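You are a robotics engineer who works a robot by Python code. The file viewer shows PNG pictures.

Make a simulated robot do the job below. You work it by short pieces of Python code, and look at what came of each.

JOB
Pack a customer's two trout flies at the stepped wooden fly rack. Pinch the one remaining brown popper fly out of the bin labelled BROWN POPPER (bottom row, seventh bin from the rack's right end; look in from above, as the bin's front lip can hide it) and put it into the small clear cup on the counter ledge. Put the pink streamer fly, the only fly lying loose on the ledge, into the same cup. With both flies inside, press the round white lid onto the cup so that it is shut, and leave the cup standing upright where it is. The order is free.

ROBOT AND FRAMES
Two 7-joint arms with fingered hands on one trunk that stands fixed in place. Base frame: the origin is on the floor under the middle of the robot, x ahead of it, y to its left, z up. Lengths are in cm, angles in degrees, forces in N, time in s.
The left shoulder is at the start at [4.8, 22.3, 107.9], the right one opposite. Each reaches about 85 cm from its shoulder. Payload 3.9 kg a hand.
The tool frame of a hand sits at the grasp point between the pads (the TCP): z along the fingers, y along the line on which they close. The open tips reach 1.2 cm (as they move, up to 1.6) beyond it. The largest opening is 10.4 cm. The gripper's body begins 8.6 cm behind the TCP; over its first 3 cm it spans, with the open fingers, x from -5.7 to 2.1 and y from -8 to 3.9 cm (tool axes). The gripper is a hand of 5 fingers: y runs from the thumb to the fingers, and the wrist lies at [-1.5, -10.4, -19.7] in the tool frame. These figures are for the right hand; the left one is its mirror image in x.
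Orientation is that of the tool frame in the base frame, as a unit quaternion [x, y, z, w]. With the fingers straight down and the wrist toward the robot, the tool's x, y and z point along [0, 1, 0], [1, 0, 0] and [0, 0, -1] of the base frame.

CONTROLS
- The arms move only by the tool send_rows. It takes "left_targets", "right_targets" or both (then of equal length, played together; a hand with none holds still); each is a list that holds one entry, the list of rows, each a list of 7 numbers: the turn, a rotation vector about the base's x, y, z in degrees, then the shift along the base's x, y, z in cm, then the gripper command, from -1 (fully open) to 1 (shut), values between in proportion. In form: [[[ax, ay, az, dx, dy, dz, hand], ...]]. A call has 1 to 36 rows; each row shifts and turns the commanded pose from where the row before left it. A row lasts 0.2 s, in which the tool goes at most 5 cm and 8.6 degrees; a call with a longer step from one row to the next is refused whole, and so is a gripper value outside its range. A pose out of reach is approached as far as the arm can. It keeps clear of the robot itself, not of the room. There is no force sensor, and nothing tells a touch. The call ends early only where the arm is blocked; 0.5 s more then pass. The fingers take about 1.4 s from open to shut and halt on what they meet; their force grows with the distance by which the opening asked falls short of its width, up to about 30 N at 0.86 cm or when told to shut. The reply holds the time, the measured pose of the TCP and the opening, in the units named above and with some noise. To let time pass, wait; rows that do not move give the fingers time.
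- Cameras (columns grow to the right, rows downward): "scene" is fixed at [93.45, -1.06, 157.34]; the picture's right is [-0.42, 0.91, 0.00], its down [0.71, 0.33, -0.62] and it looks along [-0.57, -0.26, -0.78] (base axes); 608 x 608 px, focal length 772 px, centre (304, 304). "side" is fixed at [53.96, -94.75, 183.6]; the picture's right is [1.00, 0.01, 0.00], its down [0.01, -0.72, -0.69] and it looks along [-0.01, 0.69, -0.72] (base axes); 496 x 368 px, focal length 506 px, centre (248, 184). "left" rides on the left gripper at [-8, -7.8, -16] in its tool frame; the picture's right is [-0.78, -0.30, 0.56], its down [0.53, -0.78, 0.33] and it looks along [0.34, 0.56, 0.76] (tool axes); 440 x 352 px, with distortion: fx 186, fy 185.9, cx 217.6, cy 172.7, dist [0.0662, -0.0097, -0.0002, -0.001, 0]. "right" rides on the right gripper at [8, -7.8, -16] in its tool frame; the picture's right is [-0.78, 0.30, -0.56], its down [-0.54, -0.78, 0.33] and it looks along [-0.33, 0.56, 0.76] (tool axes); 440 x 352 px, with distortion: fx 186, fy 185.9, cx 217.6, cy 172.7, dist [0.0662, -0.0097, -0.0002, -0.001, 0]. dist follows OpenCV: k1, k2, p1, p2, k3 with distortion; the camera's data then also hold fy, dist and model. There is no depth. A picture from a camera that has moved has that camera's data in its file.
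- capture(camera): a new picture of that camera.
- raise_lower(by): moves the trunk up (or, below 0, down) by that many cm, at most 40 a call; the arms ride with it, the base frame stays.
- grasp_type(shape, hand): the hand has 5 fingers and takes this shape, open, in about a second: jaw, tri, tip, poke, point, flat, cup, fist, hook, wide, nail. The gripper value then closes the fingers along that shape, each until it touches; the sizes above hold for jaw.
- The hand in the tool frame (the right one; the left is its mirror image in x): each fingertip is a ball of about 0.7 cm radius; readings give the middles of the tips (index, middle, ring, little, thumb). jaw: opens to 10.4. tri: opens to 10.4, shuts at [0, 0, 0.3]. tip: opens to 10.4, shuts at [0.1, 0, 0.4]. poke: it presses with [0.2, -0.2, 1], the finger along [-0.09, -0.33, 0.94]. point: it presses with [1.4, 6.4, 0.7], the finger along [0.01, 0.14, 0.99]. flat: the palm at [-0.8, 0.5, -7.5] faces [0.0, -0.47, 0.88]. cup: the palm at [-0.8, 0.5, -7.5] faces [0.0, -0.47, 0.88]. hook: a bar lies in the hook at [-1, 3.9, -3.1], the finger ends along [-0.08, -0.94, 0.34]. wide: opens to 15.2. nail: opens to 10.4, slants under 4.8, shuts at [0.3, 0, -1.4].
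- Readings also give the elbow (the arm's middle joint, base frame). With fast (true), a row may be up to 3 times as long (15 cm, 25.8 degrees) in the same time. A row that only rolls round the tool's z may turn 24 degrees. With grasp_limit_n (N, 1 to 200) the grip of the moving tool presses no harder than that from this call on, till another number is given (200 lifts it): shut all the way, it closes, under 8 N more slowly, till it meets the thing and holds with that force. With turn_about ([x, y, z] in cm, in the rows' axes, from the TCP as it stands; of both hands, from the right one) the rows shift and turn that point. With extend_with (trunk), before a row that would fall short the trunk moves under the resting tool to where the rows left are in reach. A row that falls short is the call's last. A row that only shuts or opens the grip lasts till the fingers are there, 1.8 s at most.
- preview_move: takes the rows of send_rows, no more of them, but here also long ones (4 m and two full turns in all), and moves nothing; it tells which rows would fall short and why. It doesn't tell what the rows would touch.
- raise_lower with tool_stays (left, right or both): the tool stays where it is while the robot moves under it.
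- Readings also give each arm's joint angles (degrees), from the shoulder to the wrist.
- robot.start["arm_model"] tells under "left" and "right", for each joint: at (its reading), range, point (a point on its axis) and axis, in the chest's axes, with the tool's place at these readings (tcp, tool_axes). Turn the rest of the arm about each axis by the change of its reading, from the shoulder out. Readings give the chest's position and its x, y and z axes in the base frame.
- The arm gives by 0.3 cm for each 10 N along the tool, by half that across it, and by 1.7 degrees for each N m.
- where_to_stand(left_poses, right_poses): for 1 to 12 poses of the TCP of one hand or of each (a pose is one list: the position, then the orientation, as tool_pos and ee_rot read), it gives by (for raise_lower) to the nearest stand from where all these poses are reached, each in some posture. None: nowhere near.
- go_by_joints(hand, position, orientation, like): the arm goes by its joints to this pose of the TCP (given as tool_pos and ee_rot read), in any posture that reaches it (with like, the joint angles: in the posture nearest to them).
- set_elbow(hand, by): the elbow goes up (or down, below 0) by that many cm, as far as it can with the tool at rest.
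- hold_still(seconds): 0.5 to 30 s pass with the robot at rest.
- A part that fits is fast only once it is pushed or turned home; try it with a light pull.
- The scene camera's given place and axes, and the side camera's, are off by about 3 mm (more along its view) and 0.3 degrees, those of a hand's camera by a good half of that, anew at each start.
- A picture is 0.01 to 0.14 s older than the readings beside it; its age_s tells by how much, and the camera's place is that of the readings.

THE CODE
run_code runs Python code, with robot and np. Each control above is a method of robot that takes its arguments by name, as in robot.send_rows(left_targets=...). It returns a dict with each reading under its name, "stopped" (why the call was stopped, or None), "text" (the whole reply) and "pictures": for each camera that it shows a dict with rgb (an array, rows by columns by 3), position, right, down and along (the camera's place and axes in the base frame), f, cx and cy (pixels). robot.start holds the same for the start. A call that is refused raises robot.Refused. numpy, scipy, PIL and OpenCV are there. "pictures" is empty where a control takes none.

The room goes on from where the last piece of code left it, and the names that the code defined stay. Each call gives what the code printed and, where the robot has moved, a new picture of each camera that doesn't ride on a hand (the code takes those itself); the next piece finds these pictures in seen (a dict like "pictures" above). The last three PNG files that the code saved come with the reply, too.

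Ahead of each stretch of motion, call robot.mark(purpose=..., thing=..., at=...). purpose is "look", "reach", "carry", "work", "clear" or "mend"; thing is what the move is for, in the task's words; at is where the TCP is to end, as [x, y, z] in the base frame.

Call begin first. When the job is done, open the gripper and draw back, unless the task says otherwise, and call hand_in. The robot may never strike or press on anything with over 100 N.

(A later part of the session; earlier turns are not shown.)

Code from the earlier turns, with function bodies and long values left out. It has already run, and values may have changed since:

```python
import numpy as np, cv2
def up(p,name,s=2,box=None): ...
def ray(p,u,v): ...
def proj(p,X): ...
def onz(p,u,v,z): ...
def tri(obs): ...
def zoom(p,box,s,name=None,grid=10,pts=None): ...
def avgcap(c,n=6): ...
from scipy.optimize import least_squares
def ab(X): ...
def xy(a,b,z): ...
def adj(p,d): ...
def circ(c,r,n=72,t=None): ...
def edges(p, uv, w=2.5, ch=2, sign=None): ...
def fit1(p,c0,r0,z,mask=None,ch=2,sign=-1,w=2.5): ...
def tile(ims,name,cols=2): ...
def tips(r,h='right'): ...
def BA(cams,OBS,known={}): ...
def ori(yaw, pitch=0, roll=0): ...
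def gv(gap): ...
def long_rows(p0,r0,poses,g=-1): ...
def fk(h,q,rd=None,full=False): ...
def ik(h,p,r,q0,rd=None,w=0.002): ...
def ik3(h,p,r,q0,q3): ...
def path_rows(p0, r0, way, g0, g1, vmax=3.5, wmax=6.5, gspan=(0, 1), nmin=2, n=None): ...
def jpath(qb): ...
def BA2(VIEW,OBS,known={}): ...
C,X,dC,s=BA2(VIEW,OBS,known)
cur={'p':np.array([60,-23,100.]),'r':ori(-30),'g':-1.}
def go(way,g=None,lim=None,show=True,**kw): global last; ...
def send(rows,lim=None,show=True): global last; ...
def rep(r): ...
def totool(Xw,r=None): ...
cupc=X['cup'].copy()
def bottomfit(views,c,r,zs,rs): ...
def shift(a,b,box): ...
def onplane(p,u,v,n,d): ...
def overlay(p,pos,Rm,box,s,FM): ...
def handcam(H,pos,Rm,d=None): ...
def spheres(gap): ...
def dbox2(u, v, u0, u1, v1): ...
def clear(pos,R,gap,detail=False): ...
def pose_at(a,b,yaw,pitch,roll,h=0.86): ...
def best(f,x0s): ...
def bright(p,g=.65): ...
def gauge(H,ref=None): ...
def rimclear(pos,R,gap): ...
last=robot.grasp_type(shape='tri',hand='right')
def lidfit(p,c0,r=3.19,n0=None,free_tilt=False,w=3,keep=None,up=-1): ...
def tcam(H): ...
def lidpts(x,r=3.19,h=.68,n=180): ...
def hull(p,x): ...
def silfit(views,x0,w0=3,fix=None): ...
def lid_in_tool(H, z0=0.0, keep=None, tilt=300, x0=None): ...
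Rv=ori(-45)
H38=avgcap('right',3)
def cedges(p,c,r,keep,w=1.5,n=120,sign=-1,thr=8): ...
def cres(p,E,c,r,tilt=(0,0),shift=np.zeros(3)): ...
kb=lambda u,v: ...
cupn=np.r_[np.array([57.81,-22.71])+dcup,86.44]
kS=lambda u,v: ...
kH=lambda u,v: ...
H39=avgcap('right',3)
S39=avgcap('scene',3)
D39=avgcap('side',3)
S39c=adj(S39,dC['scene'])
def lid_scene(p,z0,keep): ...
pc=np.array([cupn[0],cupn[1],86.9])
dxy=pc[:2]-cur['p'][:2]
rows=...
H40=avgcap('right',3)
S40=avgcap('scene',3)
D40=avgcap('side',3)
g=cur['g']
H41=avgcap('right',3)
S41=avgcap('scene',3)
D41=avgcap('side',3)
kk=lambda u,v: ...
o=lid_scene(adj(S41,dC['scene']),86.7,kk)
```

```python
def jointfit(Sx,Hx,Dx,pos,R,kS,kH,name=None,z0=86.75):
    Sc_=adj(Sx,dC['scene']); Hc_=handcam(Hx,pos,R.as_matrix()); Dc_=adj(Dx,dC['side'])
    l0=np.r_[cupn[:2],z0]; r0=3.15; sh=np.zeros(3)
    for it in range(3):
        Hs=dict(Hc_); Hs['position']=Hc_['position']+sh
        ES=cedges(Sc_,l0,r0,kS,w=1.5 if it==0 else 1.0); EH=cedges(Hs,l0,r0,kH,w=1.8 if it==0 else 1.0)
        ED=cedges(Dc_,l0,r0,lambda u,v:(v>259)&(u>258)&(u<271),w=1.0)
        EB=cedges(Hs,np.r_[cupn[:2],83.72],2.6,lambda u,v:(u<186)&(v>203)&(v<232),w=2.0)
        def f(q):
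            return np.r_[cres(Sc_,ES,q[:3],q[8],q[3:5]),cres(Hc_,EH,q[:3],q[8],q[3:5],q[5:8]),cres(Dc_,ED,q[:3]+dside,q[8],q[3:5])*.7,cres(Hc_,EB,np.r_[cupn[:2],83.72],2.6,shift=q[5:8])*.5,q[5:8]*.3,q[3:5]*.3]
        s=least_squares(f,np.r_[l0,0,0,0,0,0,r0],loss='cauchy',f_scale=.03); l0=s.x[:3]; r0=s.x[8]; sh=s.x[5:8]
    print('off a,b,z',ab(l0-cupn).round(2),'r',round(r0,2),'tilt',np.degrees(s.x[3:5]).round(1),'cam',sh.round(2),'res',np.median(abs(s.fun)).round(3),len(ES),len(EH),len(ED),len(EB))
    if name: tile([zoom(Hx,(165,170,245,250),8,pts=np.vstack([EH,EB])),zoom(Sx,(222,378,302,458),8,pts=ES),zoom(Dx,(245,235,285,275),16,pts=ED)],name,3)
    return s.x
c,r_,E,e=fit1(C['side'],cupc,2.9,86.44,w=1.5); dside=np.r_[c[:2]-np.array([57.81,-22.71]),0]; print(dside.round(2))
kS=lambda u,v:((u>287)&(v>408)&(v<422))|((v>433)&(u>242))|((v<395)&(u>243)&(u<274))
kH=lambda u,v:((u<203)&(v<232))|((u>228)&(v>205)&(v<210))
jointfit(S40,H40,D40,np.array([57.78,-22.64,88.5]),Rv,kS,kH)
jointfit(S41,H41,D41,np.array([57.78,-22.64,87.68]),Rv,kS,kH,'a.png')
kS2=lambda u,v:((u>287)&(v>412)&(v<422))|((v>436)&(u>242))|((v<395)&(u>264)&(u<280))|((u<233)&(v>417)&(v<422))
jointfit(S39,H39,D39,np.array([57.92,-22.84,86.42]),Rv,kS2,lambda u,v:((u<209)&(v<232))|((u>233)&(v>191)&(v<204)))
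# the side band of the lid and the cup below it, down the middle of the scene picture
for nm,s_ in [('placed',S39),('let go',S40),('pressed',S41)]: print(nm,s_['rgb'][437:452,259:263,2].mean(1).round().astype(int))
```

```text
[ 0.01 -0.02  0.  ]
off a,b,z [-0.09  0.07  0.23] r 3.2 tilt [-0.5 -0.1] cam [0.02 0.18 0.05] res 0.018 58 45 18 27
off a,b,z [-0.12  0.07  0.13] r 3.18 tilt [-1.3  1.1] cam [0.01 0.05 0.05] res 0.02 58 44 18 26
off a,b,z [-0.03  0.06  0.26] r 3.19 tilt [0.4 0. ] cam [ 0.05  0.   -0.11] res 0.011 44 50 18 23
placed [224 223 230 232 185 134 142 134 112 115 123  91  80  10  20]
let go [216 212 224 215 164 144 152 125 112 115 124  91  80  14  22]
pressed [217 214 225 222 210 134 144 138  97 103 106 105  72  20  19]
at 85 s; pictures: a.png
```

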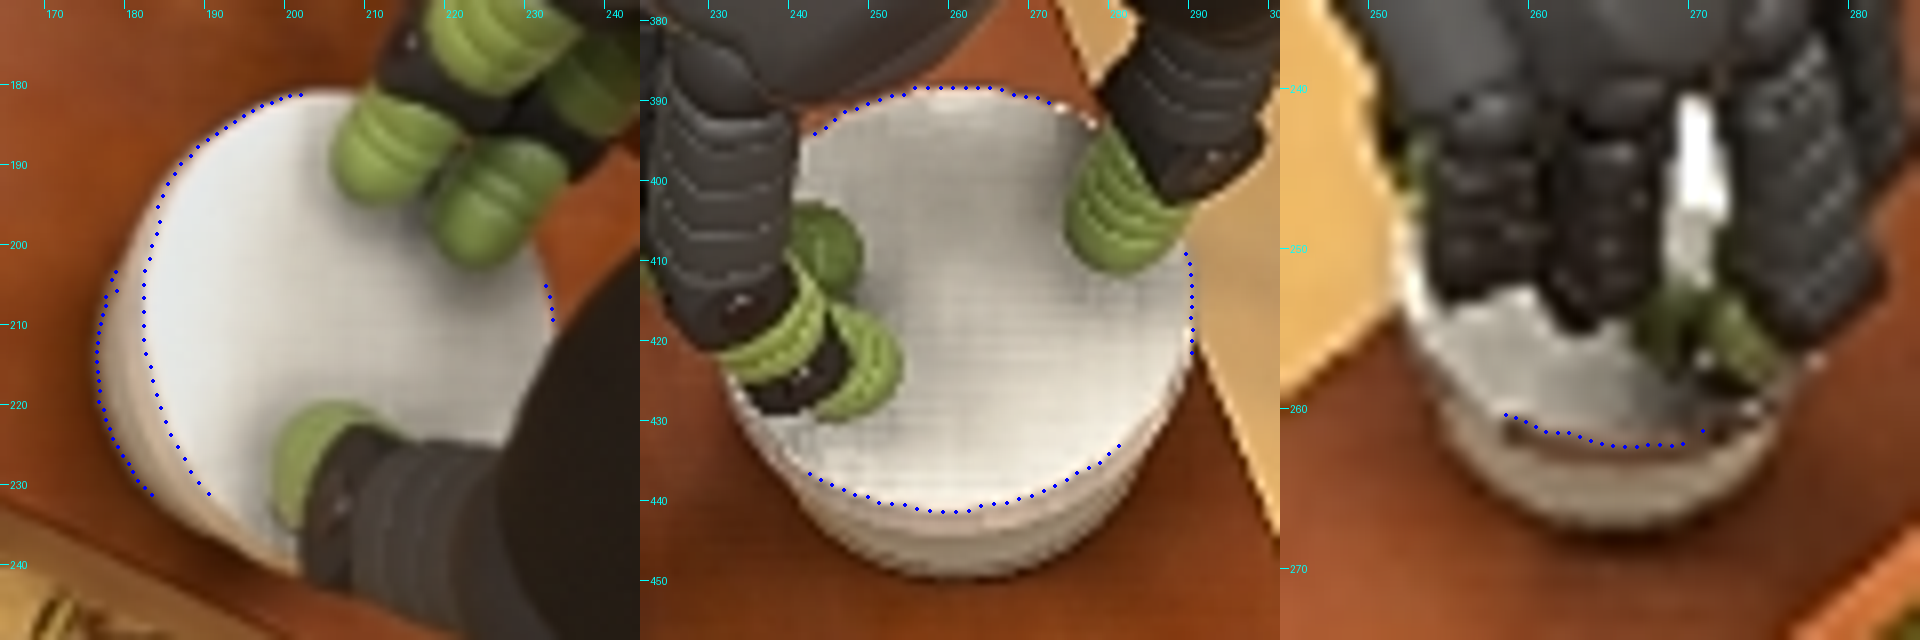

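```python
g=cur['g']
send([[0,0,0,0,0,dz,g] for dz in (-.2,-.15,0)])
H42=avgcap('right',3); S42=avgcap('scene',4); D42=avgcap('side',4)
jointfit(S42,H42,D42,np.array([57.78,-22.64,last['right_tool_pos'][2]]),Rv,kS,kH)
robot.mark(purpose='clear',thing='round white lid',at=[float(v) for v in cur['p']+[0,0,2.2]])
send([[0,0,0,0,0,dz,g] for dz in (.6,.9,.7)])
H43=avgcap('right',3); S43=avgcap('scene',4); D43=avgcap('side',4)
jointfit(S43,H43,D43,np.array([57.78,-22.64,last['right_tool_pos'][2]]),Rv,kS,kH)
def edgepos(s_,box):
    return shift(S40,s_,box)[0]
for nm,s_ in [('placed',S39),('20 N',S41),('32 N',S42),('free',S43)]: print(nm,'near edge',edgepos(s_,(250,435,276,443)),'far edge',edgepos(s_,(264,384,273,393)),'cup foot',edgepos(s_,(250,446,276,454)))
tile([zoom(s_,(225,380,297,456),6) for s_ in (S40,S42,S43)],'a.png',3); tile([zoom(s_,(245,235,285,275),14) for s_ in (D40,D42,D43)],'b.png',3); tile([zoom(s_,(165,170,245,250),7) for s_ in (H40,H42,H43)],'c.png',3)
```

```text
t 86.5 stopped None pos [57.8, -22.58, 87.69] cmd [ 57.84 -22.69  86.65] rot err [ 0.3 -0.4 -0.2] gap 2.69
  tips tool [[0.92, 2.06, 0.39], [-0.89, 2.05, 0.41], [-2.43, -0.68, -5.5], [-3.58, -0.79, -6.13], [0.02, -2.17, 0.22]]
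  tips ab [[25.82, 58.9, 87.31], [24.93, 54.67, 87.47]] q [102.4, 37.9, -97.4, 96.5, 57.3, -93.7, 103.9]
off a,b,z [-0.05  0.11  0.19] r 3.18 tilt [-1.3  0.6] cam [0.05 0.12 0.06] res 0.023 58 43 18 26
t 87.7 stopped None pos [57.83, -22.58, 88.93] cmd [ 57.84 -22.69  88.85] rot err [-0.1 -0.  -0.1] gap 2.46
  tips tool [[0.94, 1.92, 0.42], [-0.91, 1.85, 0.44], [-2.51, -0.73, -5.82], [-3.58, -0.81, -6.41], [0.02, -1.98, 0.29]]
  tips ab [[25.86, 58.78, 88.51], [24.95, 54.88, 88.64]] q [105.2, 37.9, -98.3, 97.0, 59.4, -94.6, 103.5]
off a,b,z [0.18 0.51 0.51] r 3.49 tilt [ 1.1 -1.9] cam [ 0.63 -0.25  0.05] res 0.02 47 44 17 10
Traceback (most recent call last):
  File "code68", line 12, in <module>
    for nm,s_ in [('placed',S39),('20 N',S41),('32 N',S42),('free',S43)]: print(nm,'near edge',edgepos(s_,(250,435,276,443)),'far edge',edgepos(s_,(264,384,273,393)),'cup foot',edgepos(s_,(250,446,276,454)))
                                                                                                                                        ~~~~~~~^^^^^^^^^^^^^^^^^^^^^^
  File "code68", line 11, in edgepos
    return shift(S40,s_,box)[0]
           ~~~~~^^^^^^^^^^^^
  File "code26", line 6, in shift
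    cc,W=cv2.findTransformECC(A,B,W,cv2.MOTION_TRANSLATION,(3,200,1e-7),m,3); return W[:,2].round(2),round(cc,3)
         ~~~~~~~~~~~~~~~~~~~~^^^^^^^^^^^^^^^^^^^^^^^^^^^^^^^^^^^^^^^^^^^^^^^
cv2.error: OpenCV(4.12.0) /io/opencv/modules/video/src/ecc.cpp:589: error: (-7:Iterations do not converge) The algorithm stopped before its convergence. The correlation is going to be minimized. Images may be uncorrelated or non-overlapped in function 'findTransformECC'
at 88 s; pictures: scene, side
```

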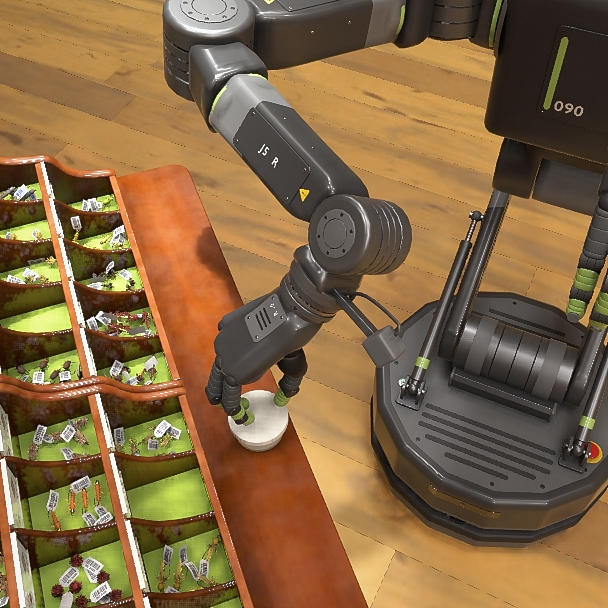

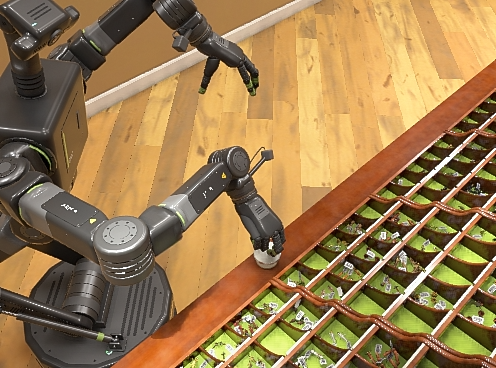

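```python
tile([zoom(s_,(222,380,297,458),8) for s_ in (S40,S42,S43)],'a.png',3); tile([zoom(s_,(245,235,285,275),15) for s_ in (D40,D42,D43)],'b.png',3); tile([zoom(s_,(165,170,245,250),7) for s_ in (H40,H42,H43)],'c.png',3)
```

```text
at 88 s; pictures: a.png, b.png, c.png
```

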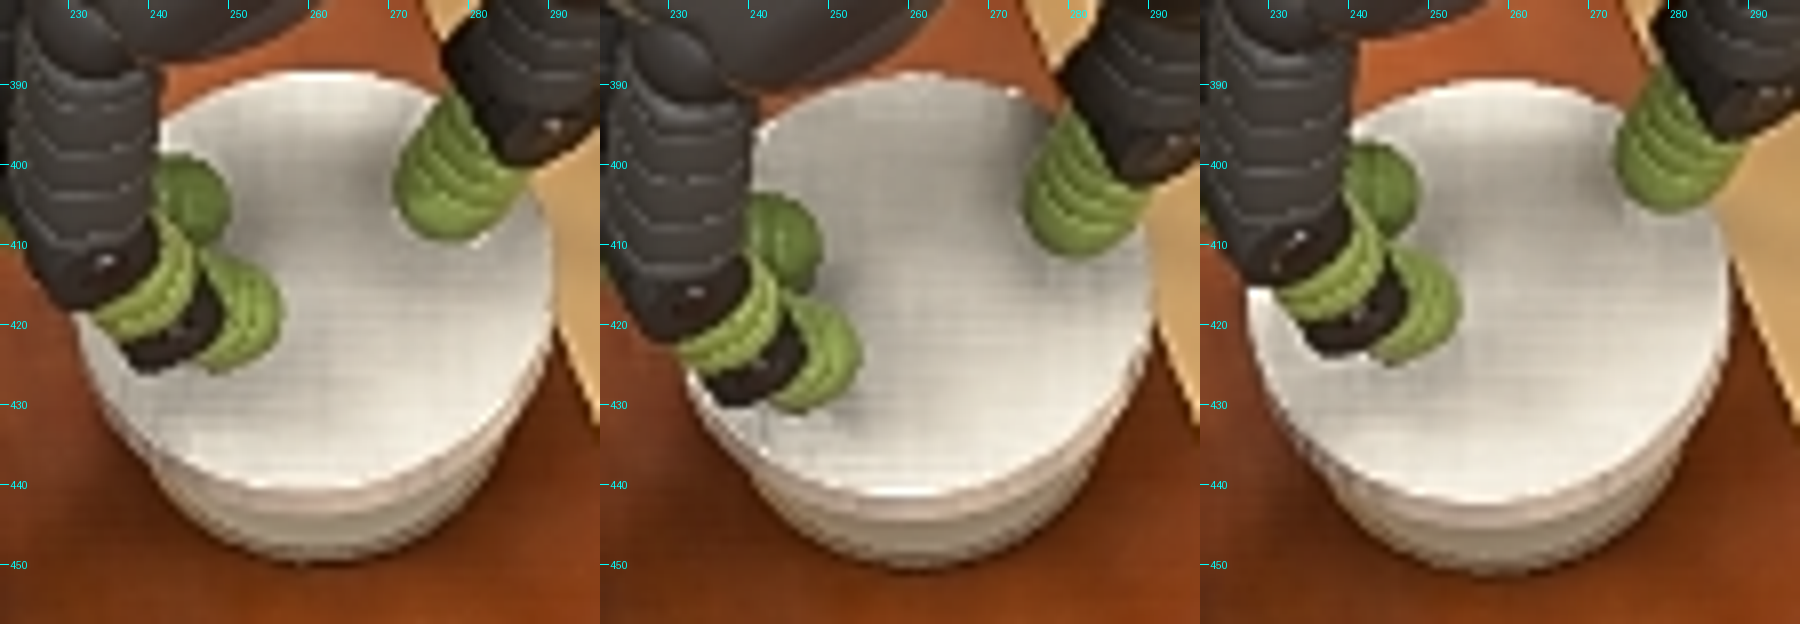

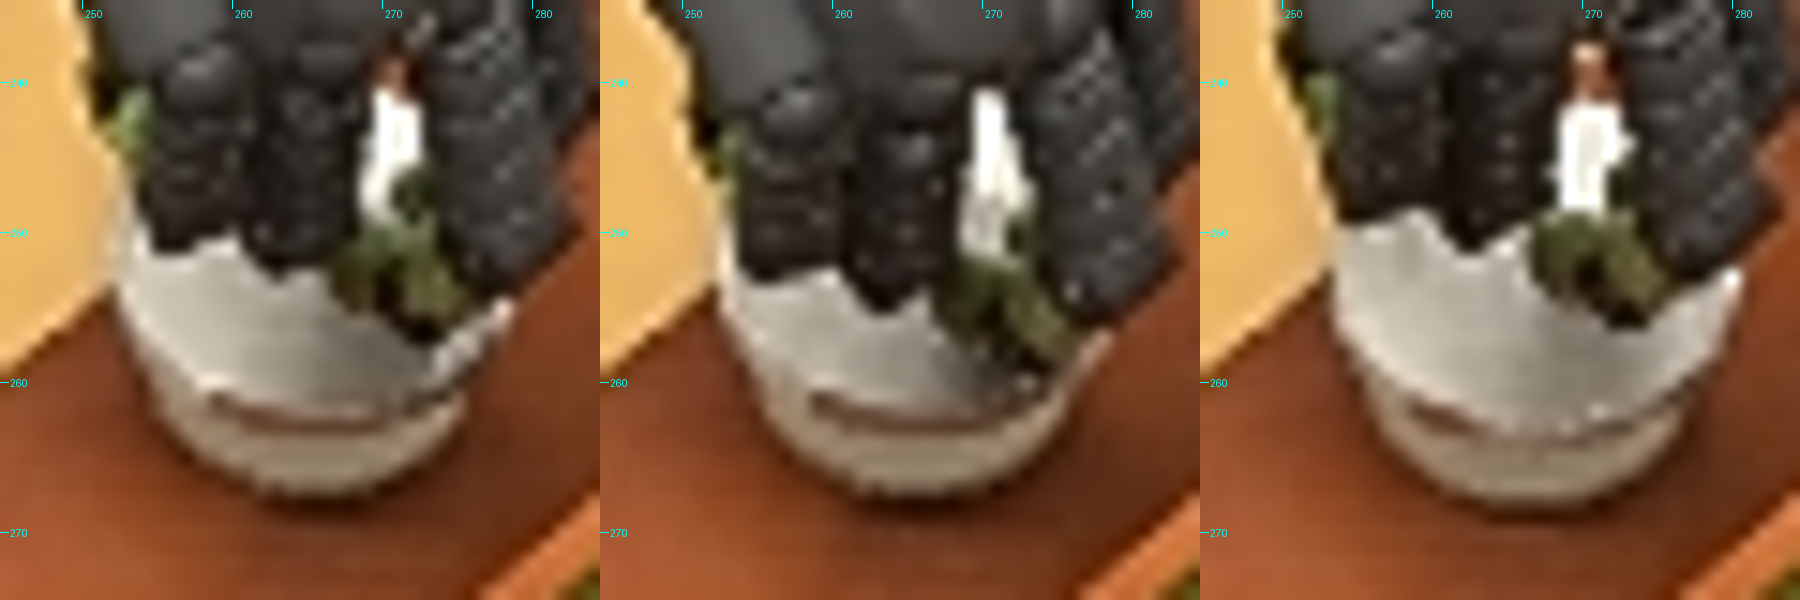

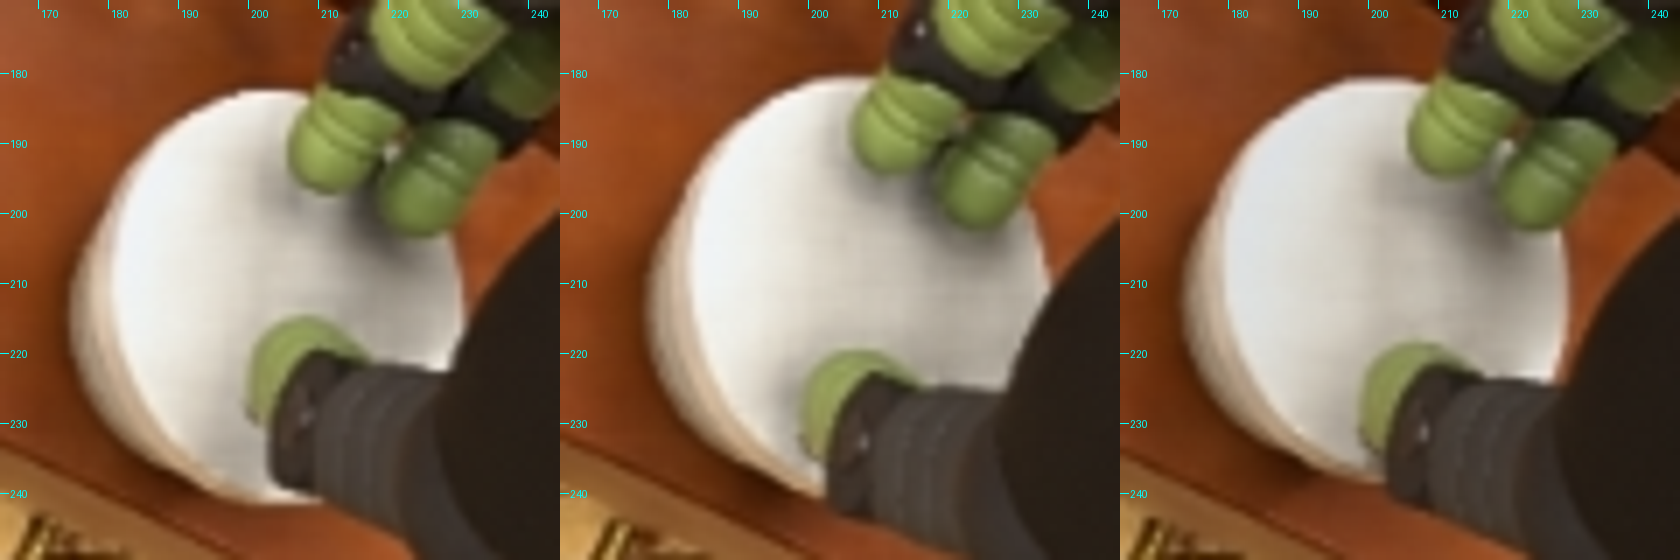

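```python
S43=avgcap('scene',10); D43=avgcap('side',10)
def circfit(p,c,r,keep,w=1.5,freer=False):
    c=np.array(c,float)
    for it in range(3):
        E=cedges(p,c,r,keep,w=w if it==0 else .9,n=240)
        s=least_squares(lambda q:cres(p,E,np.r_[q[:2],c[2]],q[2] if freer else r),np.r_[c[:2],r] if freer else c[:2],loss='cauchy',f_scale=.03); c[:2]=s.x[:2]
        if freer: r=s.x[2]
    return c,r,len(E)
out={}
for nm,s_,d_,du,dv,dab in [('placed',S39,D39,0,0,(0,0)),('let go',S40,D40,0,0,(0,0)),('20 N',S41,D41,0,0,(0,0)),('32 N',S42,D42,0,0,(.03,.03)),('free',S43,D43,-3,1.1,(0,.33))]:
    p=adj(s_,dC['scene']); q=adj(d_,dC['side']); c0=cupn+xy(*dab,0)
    cf,_,n1=circfit(p,np.r_[c0[:2]+[.08,.02],83.79],2.55,lambda u,v:(v-dv>441)&(u-du>244)&(u-du<280))
    cl,rl,n2=circfit(p,np.r_[c0[:2],86.75],3.18,lambda u,v:((u-du>287)&(v-dv>412)&(v-dv<422))|((v-dv>436)&(u-du>242))|((v-dv<393)&(u-du>264)&(u-du<273)))
    print(nm,'cup foot',ab(cf)[:2].round(2),'lid (taken at z 86.75)',ab(cl)[:2].round(2),'lid - cup',(ab(cl)-ab(cf))[:2].round(3),n1,n2)
for nm,d_,u0 in [('let go',D40,265),('32 N',D42,265),('free',D43,266)]: print(nm,d_['rgb'][258:272,u0-1:u0+2,2].mean(1).round().astype(int))
for nm,s_,u0 in [('let go',S40,261),('32 N',S42,261),('free',S43,258)]: print(nm,s_['rgb'][437:454,u0-2:u0+3,2].mean(1).round().astype(int),s_['rgb'][385:393,u0-2:u0+3,2].mean(1).round().astype(int))
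```

```text
placed cup foot [24.93 56.98] lid (taken at z 86.75) [24.83 57.04] lid - cup [-0.098  0.062] 66 73
let go cup foot [24.9  57.06] lid (taken at z 86.75) [24.8  57.04] lid - cup [-0.096 -0.019] 66 72
20 N cup foot [24.9  57.07] lid (taken at z 86.75) [24.85 57.05] lid - cup [-0.057 -0.018] 65 74
32 N cup foot [24.96 57.1 ] lid (taken at z 86.75) [24.88 57.09] lid - cup [-0.077 -0.019] 65 74
free cup foot [24.95 57.41] lid (taken at z 86.75) [24.86 57.38] lid - cup [-0.085 -0.03 ] 66 74
let go [116 112 114 107  99  47  94  99 107  70   2   9  34  32]
32 N [122 124 123 124  86  49  95  99 108  72   1   6  31  31]
free [133 127 129 125 132 121  89  94  98 111  43   1  38  32]
let go [217 213 224 216 163 145 153 125 112 115 123  92  80  11  22  22  19] [ 48  49  50  57 243 217 213 208]
32 N [213 209 222 221 245 145 151 157  97 103 105 113  65  65   4  23  19] [ 49  54  52  51 160 165 168 164]
free [219 222 226 225 224 221 133 144 145  98 104 106 107  68  45   8  17] [ 47  47  47  52  56 214 225 216]
at 88 s; pictures: none, as the robot has not moved
```

```python
pt=xy(24.87,57.4,86.68)
robot.mark(purpose='work',thing='round white lid',at=[float(v) for v in pt+[0,0,.6]])
d=pt-cur['p']
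rows=[[0,0,0,d[0]/2,d[1]/2,0,gv(4.0)],[0,0,0,d[0]/2,d[1]/2,0,gv(5.6)],[0,0,0,0,0,0,gv(7.2)],[0,0,0,0,0,-.15,gv(7.2)],[0,0,0,0,0,-.35,gv(7.2)]]
rem=d[2]+.5
rows+=[[0,0,0,0,0,rem*k,gv(7.2)] for k in (.4,.4,.2)]
send(rows)
H44=robot.capture(camera='right')['pictures']['right']; o=lid_in_tool(H44,keep=lambda u,v:((v<196)&(u<210))|((u>233)&(v>191)&(v<204))|((v>234)&(u>200)&(u<222))); print(o[:3])
S44=avgcap('scene',3)
send([[0,0,0,0,0,0,gv(5.9)]],lim=3)
S45=avgcap('scene',3); D45=avgcap('side',3); H45=avgcap('right',3)
g=cur['g']; send([[0,0,0,0,0,dz,g] for dz in (.3,.35)])
S46=avgcap('scene',3); D46=avgcap('side',3); H46=avgcap('right',3)
tile([zoom(s_,(218,380,297,458),7) for s_ in (S44,S45,S46)],'a.png',3); tile([zoom(s_,(245,235,285,275),16) for s_ in (D45,D46)],'b.png',2); tile([zoom(s_,(170,170,250,250),7) for s_ in (H44,H45,H46)],'c.png',3)
```

```text
t 90.4 stopped None pos [58.11, -22.78, 86.77] cmd [ 58.17 -23.    86.68] rot err [-0.1 -0.  -0.1] gap 7.11
  tips tool [[0.87, 4.27, 0.36], [-0.8, 4.31, 0.42], [-2.48, -0.73, -5.43], [-3.71, -0.96, -6.27], [0.06, -4.44, 0.27]]
  tips ab [[25.85, 61.47, 86.42], [25.05, 52.76, 86.49]] q [102.8, 38.0, -98.9, 96.4, 57.3, -92.8, 104.2]
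(array([-0.1 ,  0.07,  0.02]), array([-0., -0.]), np.float64(0.11))
t 91.5 stopped None pos [58.11, -22.8, 86.78] cmd [ 58.17 -23.    86.68] rot err [-0.1 -0.  -0.1] gap 6.04
  tips tool [[0.91, 3.84, 0.44], [-0.82, 3.8, 0.47], [-2.56, -0.76, -5.99], [-3.63, -0.79, -6.54], [0.03, -3.76, 0.29]]
  tips ab [[25.87, 61.05, 86.35], [25.0, 53.45, 86.48]] q [102.8, 38.0, -98.9, 96.4, 57.3, -92.8, 104.2]
t 92.6 stopped None pos [58.14, -23.04, 87.37] cmd [ 58.17 -23.    87.33] rot err [-0.1 -0.  -0.1] gap 5.98
  tips tool [[0.96, 3.7, 0.37], [-0.82, 3.8, 0.47], [-2.51, -0.64, -5.98], [-3.68, -0.73, -6.57], [0.03, -3.76, 0.29]]
  tips ab [[25.77, 61.1, 87.01], [24.85, 53.64, 87.07]] q [103.3, 38.2, -98.4, 96.4, 57.8, -93.4, 103.5]
at 93 s; pictures: scene, side, a.png, b.png, c.png
```

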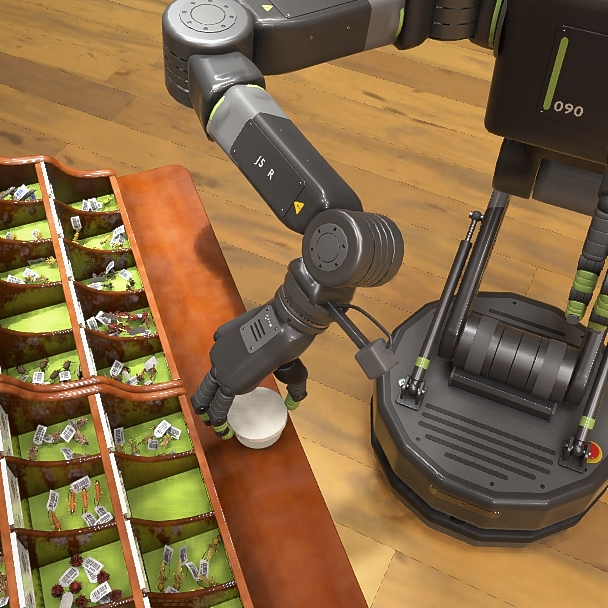

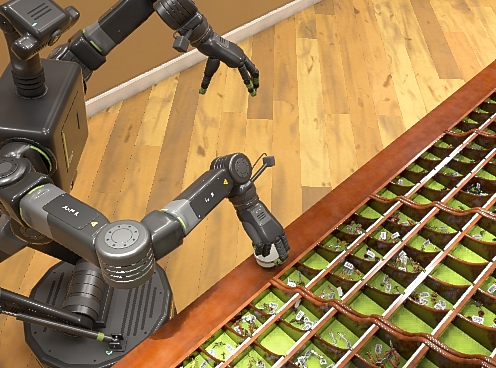

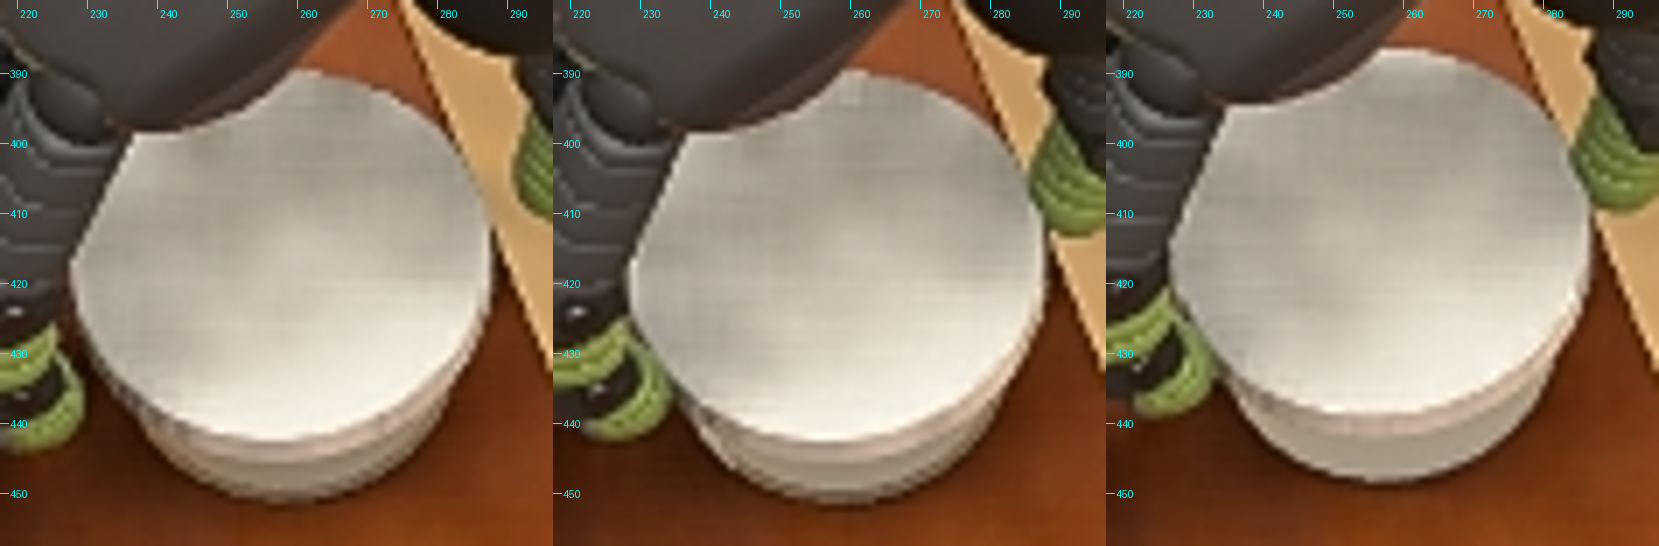

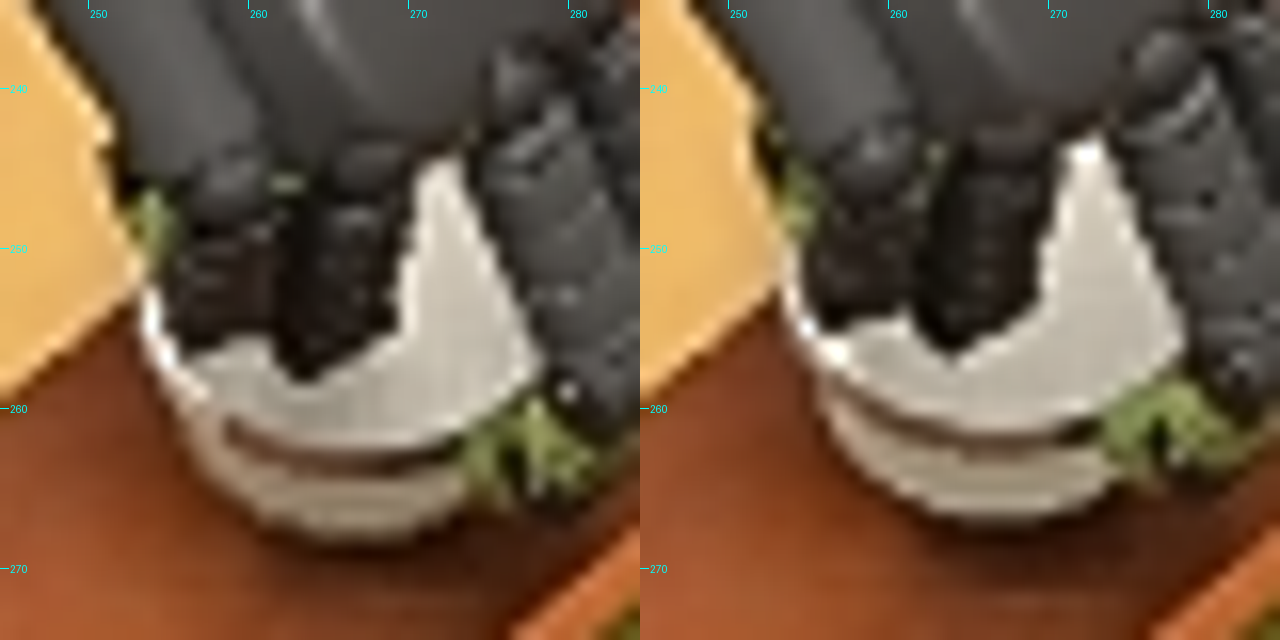

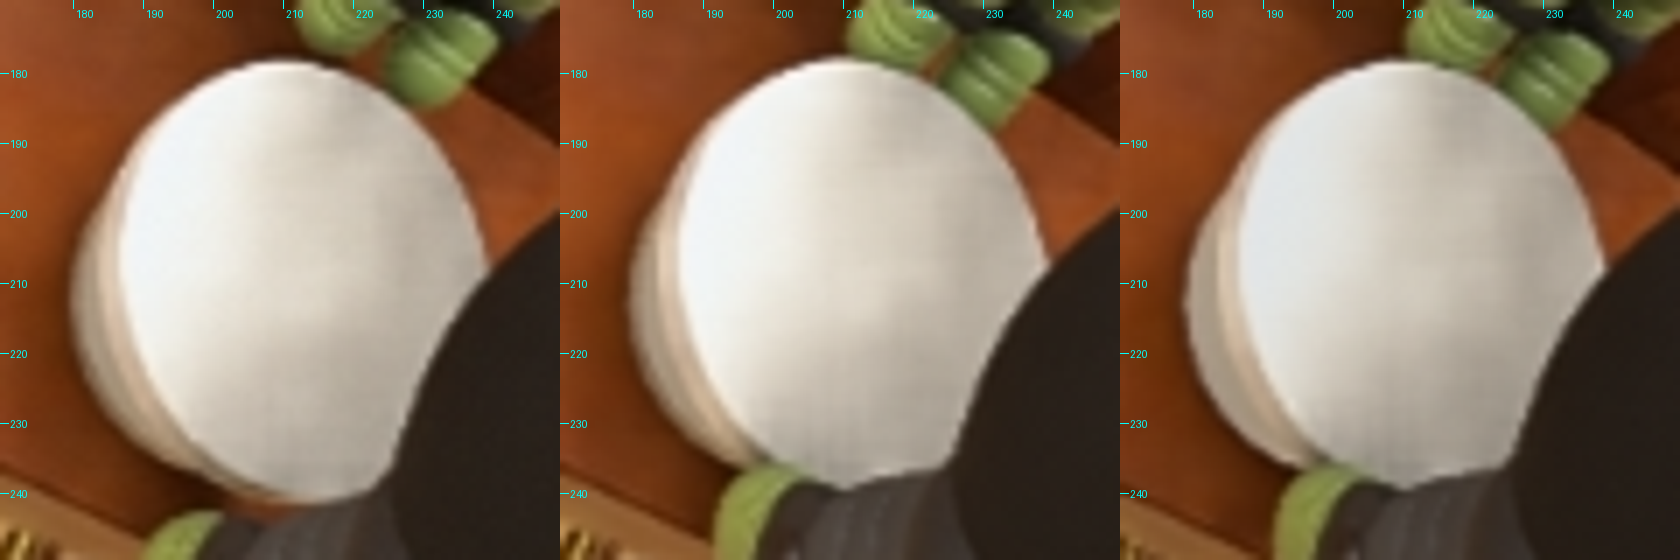

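```python
tgt=cur['p']+xy(0,-.35,0); tgt[2]=86.66
robot.mark(purpose='carry',thing='small clear cup with its lid',at=[float(v) for v in tgt])
mid=tgt.copy(); mid[2]=87.05
r=go([(mid,Rv),(tgt,Rv)],n=4)
S47=avgcap('scene',4); D47=avgcap('side',4); H47=avgcap('right',4)
tile([zoom(S45,(200,360,320,480),5,'a.png'),zoom(S46,(200,360,320,480),5,'a.png'),zoom(S47,(200,360,320,480),5,'a.png')],'cmp.png',3)
```

```text
t 93.8 stopped None pos [58.0, -22.7, 86.75] cmd [ 57.93 -22.75  86.66] rot err [-0.1 -0.  -0.1] gap 5.98
  tips tool [[0.96, 3.7, 0.37], [-0.82, 3.8, 0.47], [-2.51, -0.64, -5.98], [-3.68, -0.73, -6.57], [0.03, -3.76, 0.29]]
  tips ab [[25.92, 60.77, 86.39], [25.0, 53.3, 86.45]] q [102.5, 37.9, -98.5, 96.8, 57.2, -93.3, 104.5]
at 94 s; pictures: scene, side, a.png, cmp.png
```

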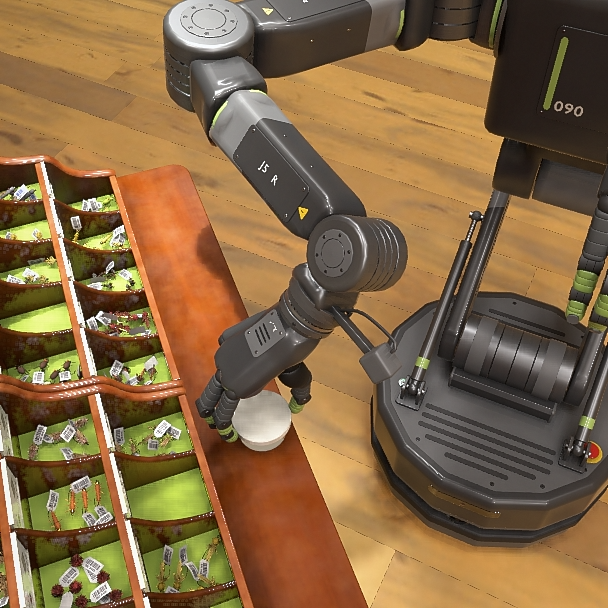

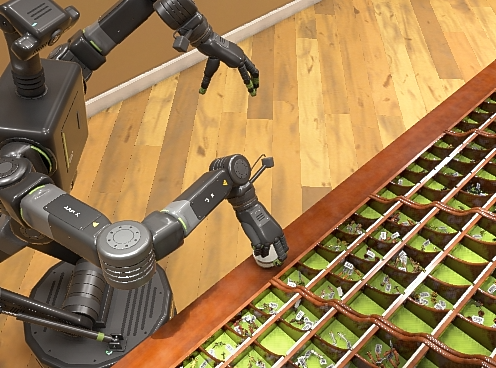

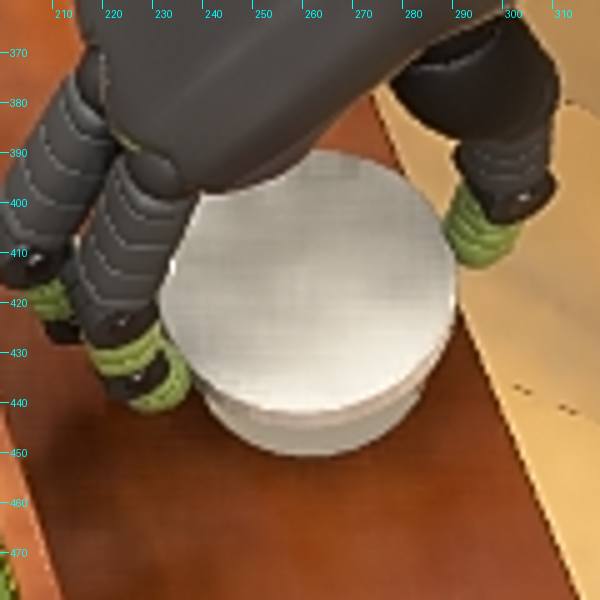

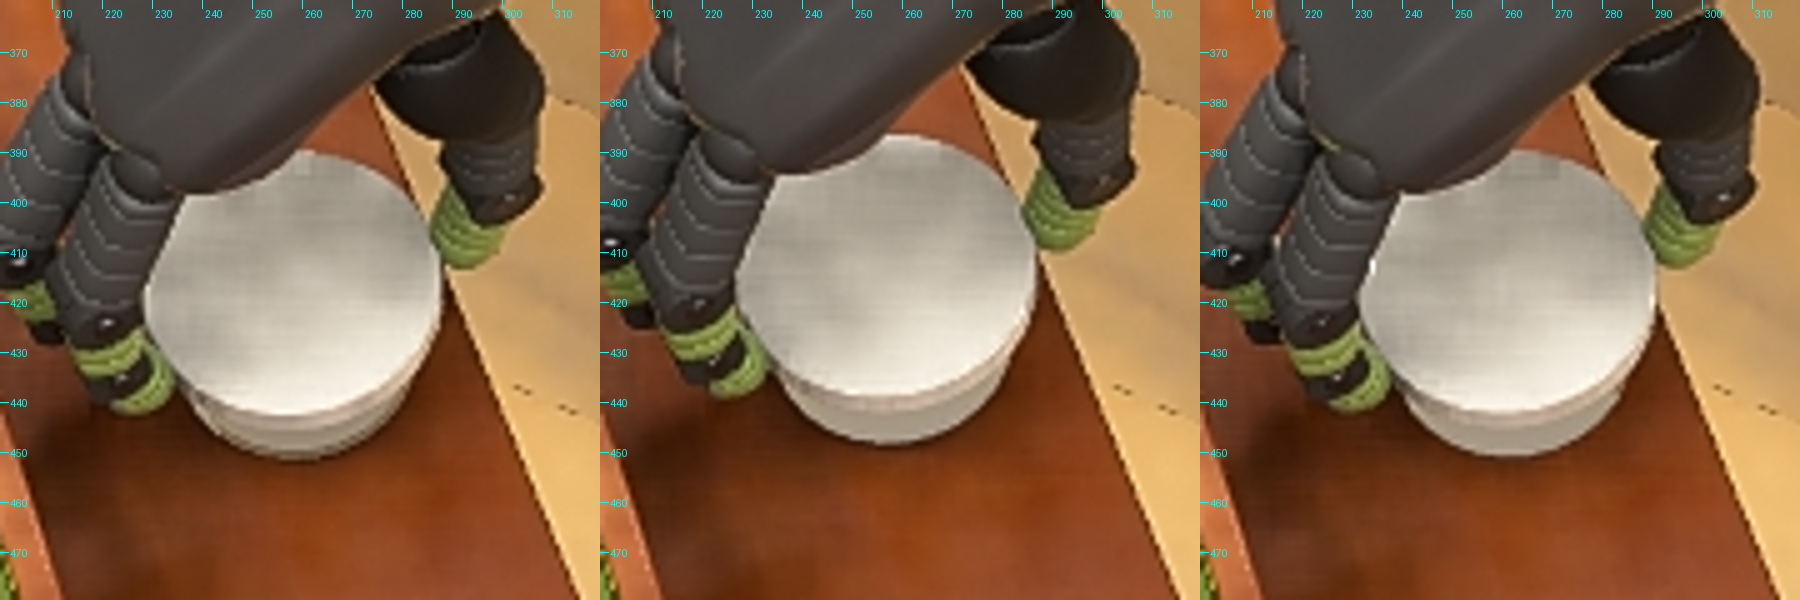

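```python
end=np.array([48.,-26.,101.])
robot.mark(purpose='clear',thing='small clear cup with its lid',at=[float(v) for v in end])
p0=cur['p'].copy()
rows=[[0,0,0,0,0,0,gv(6.7)],[0,0,0,0,0,0,gv(7.4)],[0,0,0,0,0,0,gv(7.4)]]
rows2=path_rows(p0,Rv,[(p0+np.array([0,0,2.]),Rv),(p0+np.array([0,0,5.]),Rv),(p0+np.array([-3,-.8,10.]),Rv),(end,Rv)],gv(7.4),-1,vmax=2.6,gspan=(.35,1))
pv=robot.preview_move(right_targets=[rows+rows2]); print(pv['text'][:400])
```

```text
every row is in reach
right fingertips at the last pose, as now bent (base frame): [[51.3, -28.0, 100.6], [50.1, -29.3, 100.6], [45.8, -27.3, 107.0], [44.9, -28.1, 107.6], [45.4, -23.4, 100.7]]
at 94 s; pictures: scene, side
```

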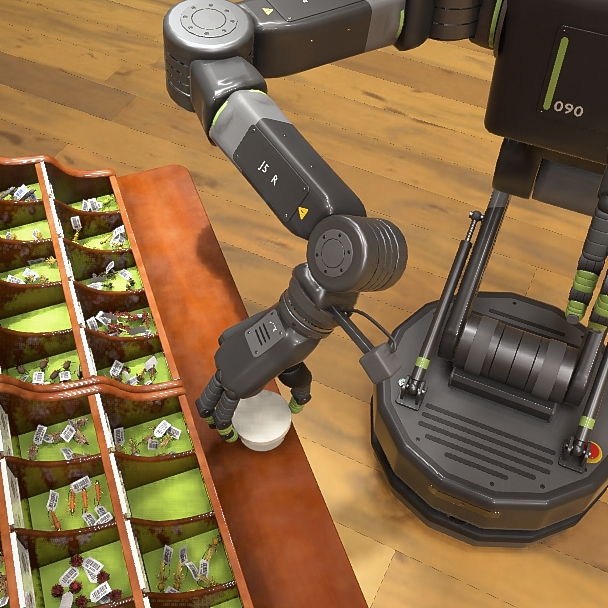

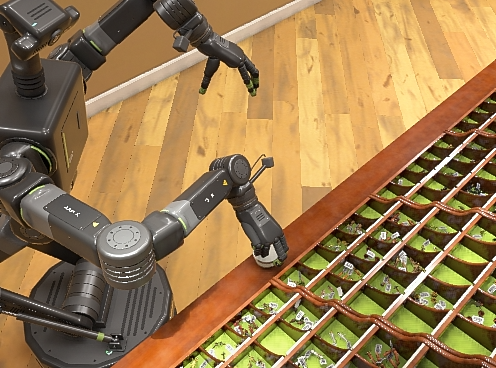

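```python
r=send(rows+rows2)
S48=avgcap('scene',4); D48=avgcap('side',4); H48=avgcap('right',4)
from PIL import Image
tile([zoom(S48,(200,360,320,480),6,'a.png'),zoom(D48,(235,225,295,285),12,'a.png')],'cmp.png',2)
Image.fromarray(np.clip(H48['rgb'],0,255).astype(np.uint8)).resize((1320,1056),Image.BICUBIC).save('h.png')
```

```text
t 97.7 stopped None pos [48.01, -26.09, 100.95] cmd [ 48. -26. 101.] rot err [ 0.  -0.1 -0.2] gap 10.27
  tips tool [[0.93, 5.73, 0.25], [-0.79, 5.89, 0.45], [-2.45, -0.69, -5.49], [-3.53, -0.86, -6.27], [-0.04, -6.02, 0.17]]
  tips ab [[16.41, 58.13, 100.71], [15.48, 46.38, 100.78]] q [126.4, 49.8, -98.8, 115.6, 76.1, -105.2, 104.1]
at 98 s; pictures: scene, side, a.png, cmp.png, h.png
```

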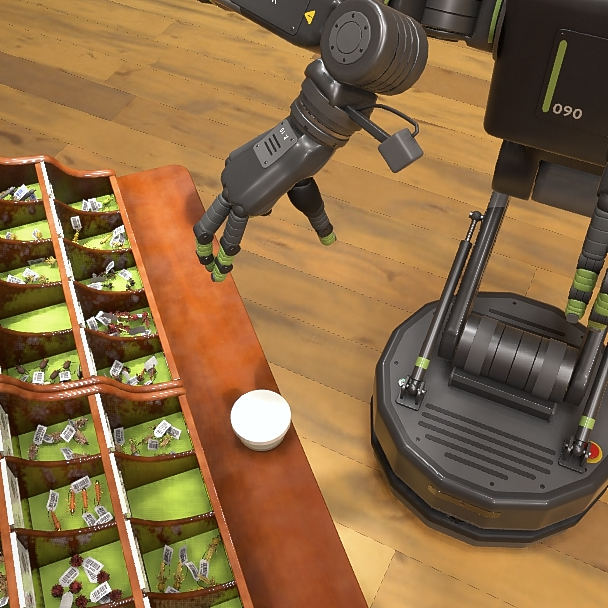

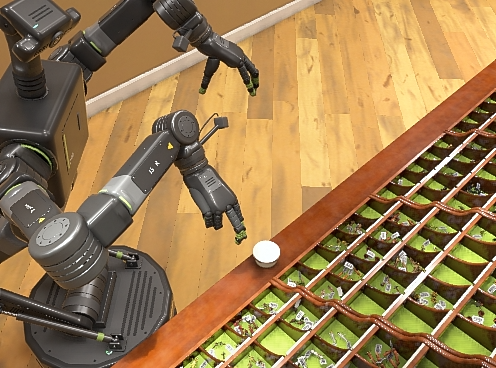

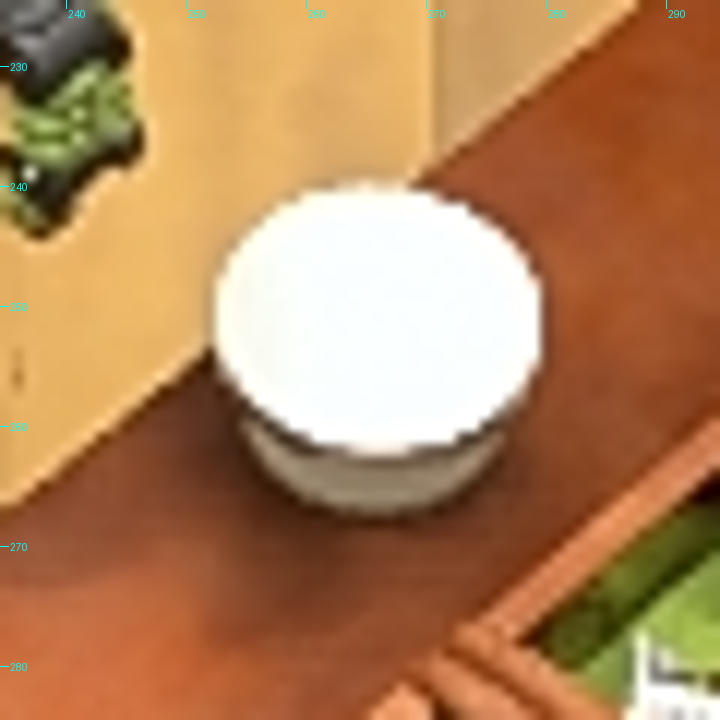

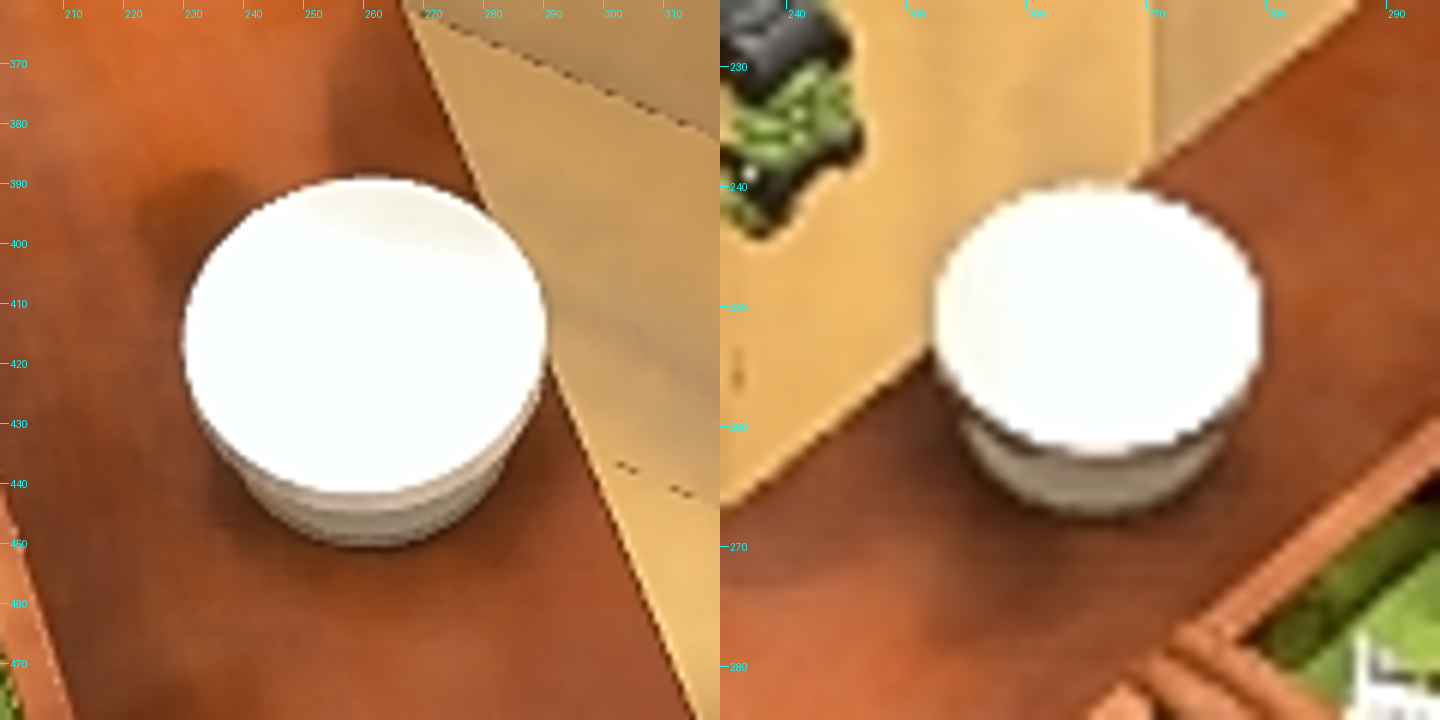

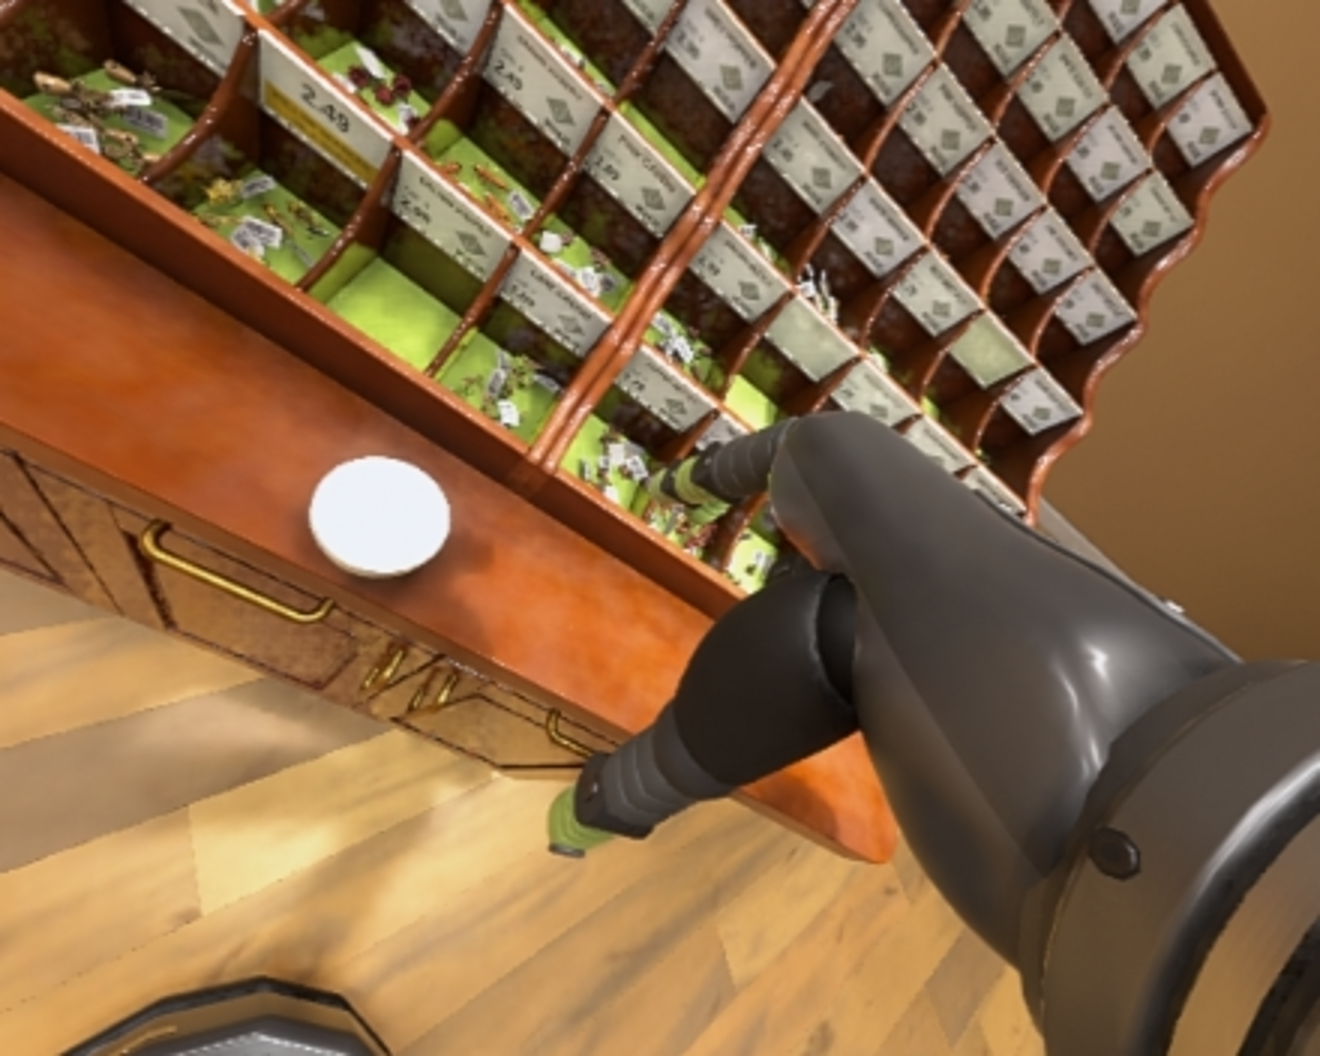

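Request:
hand_in()

```text
Handed in.
```

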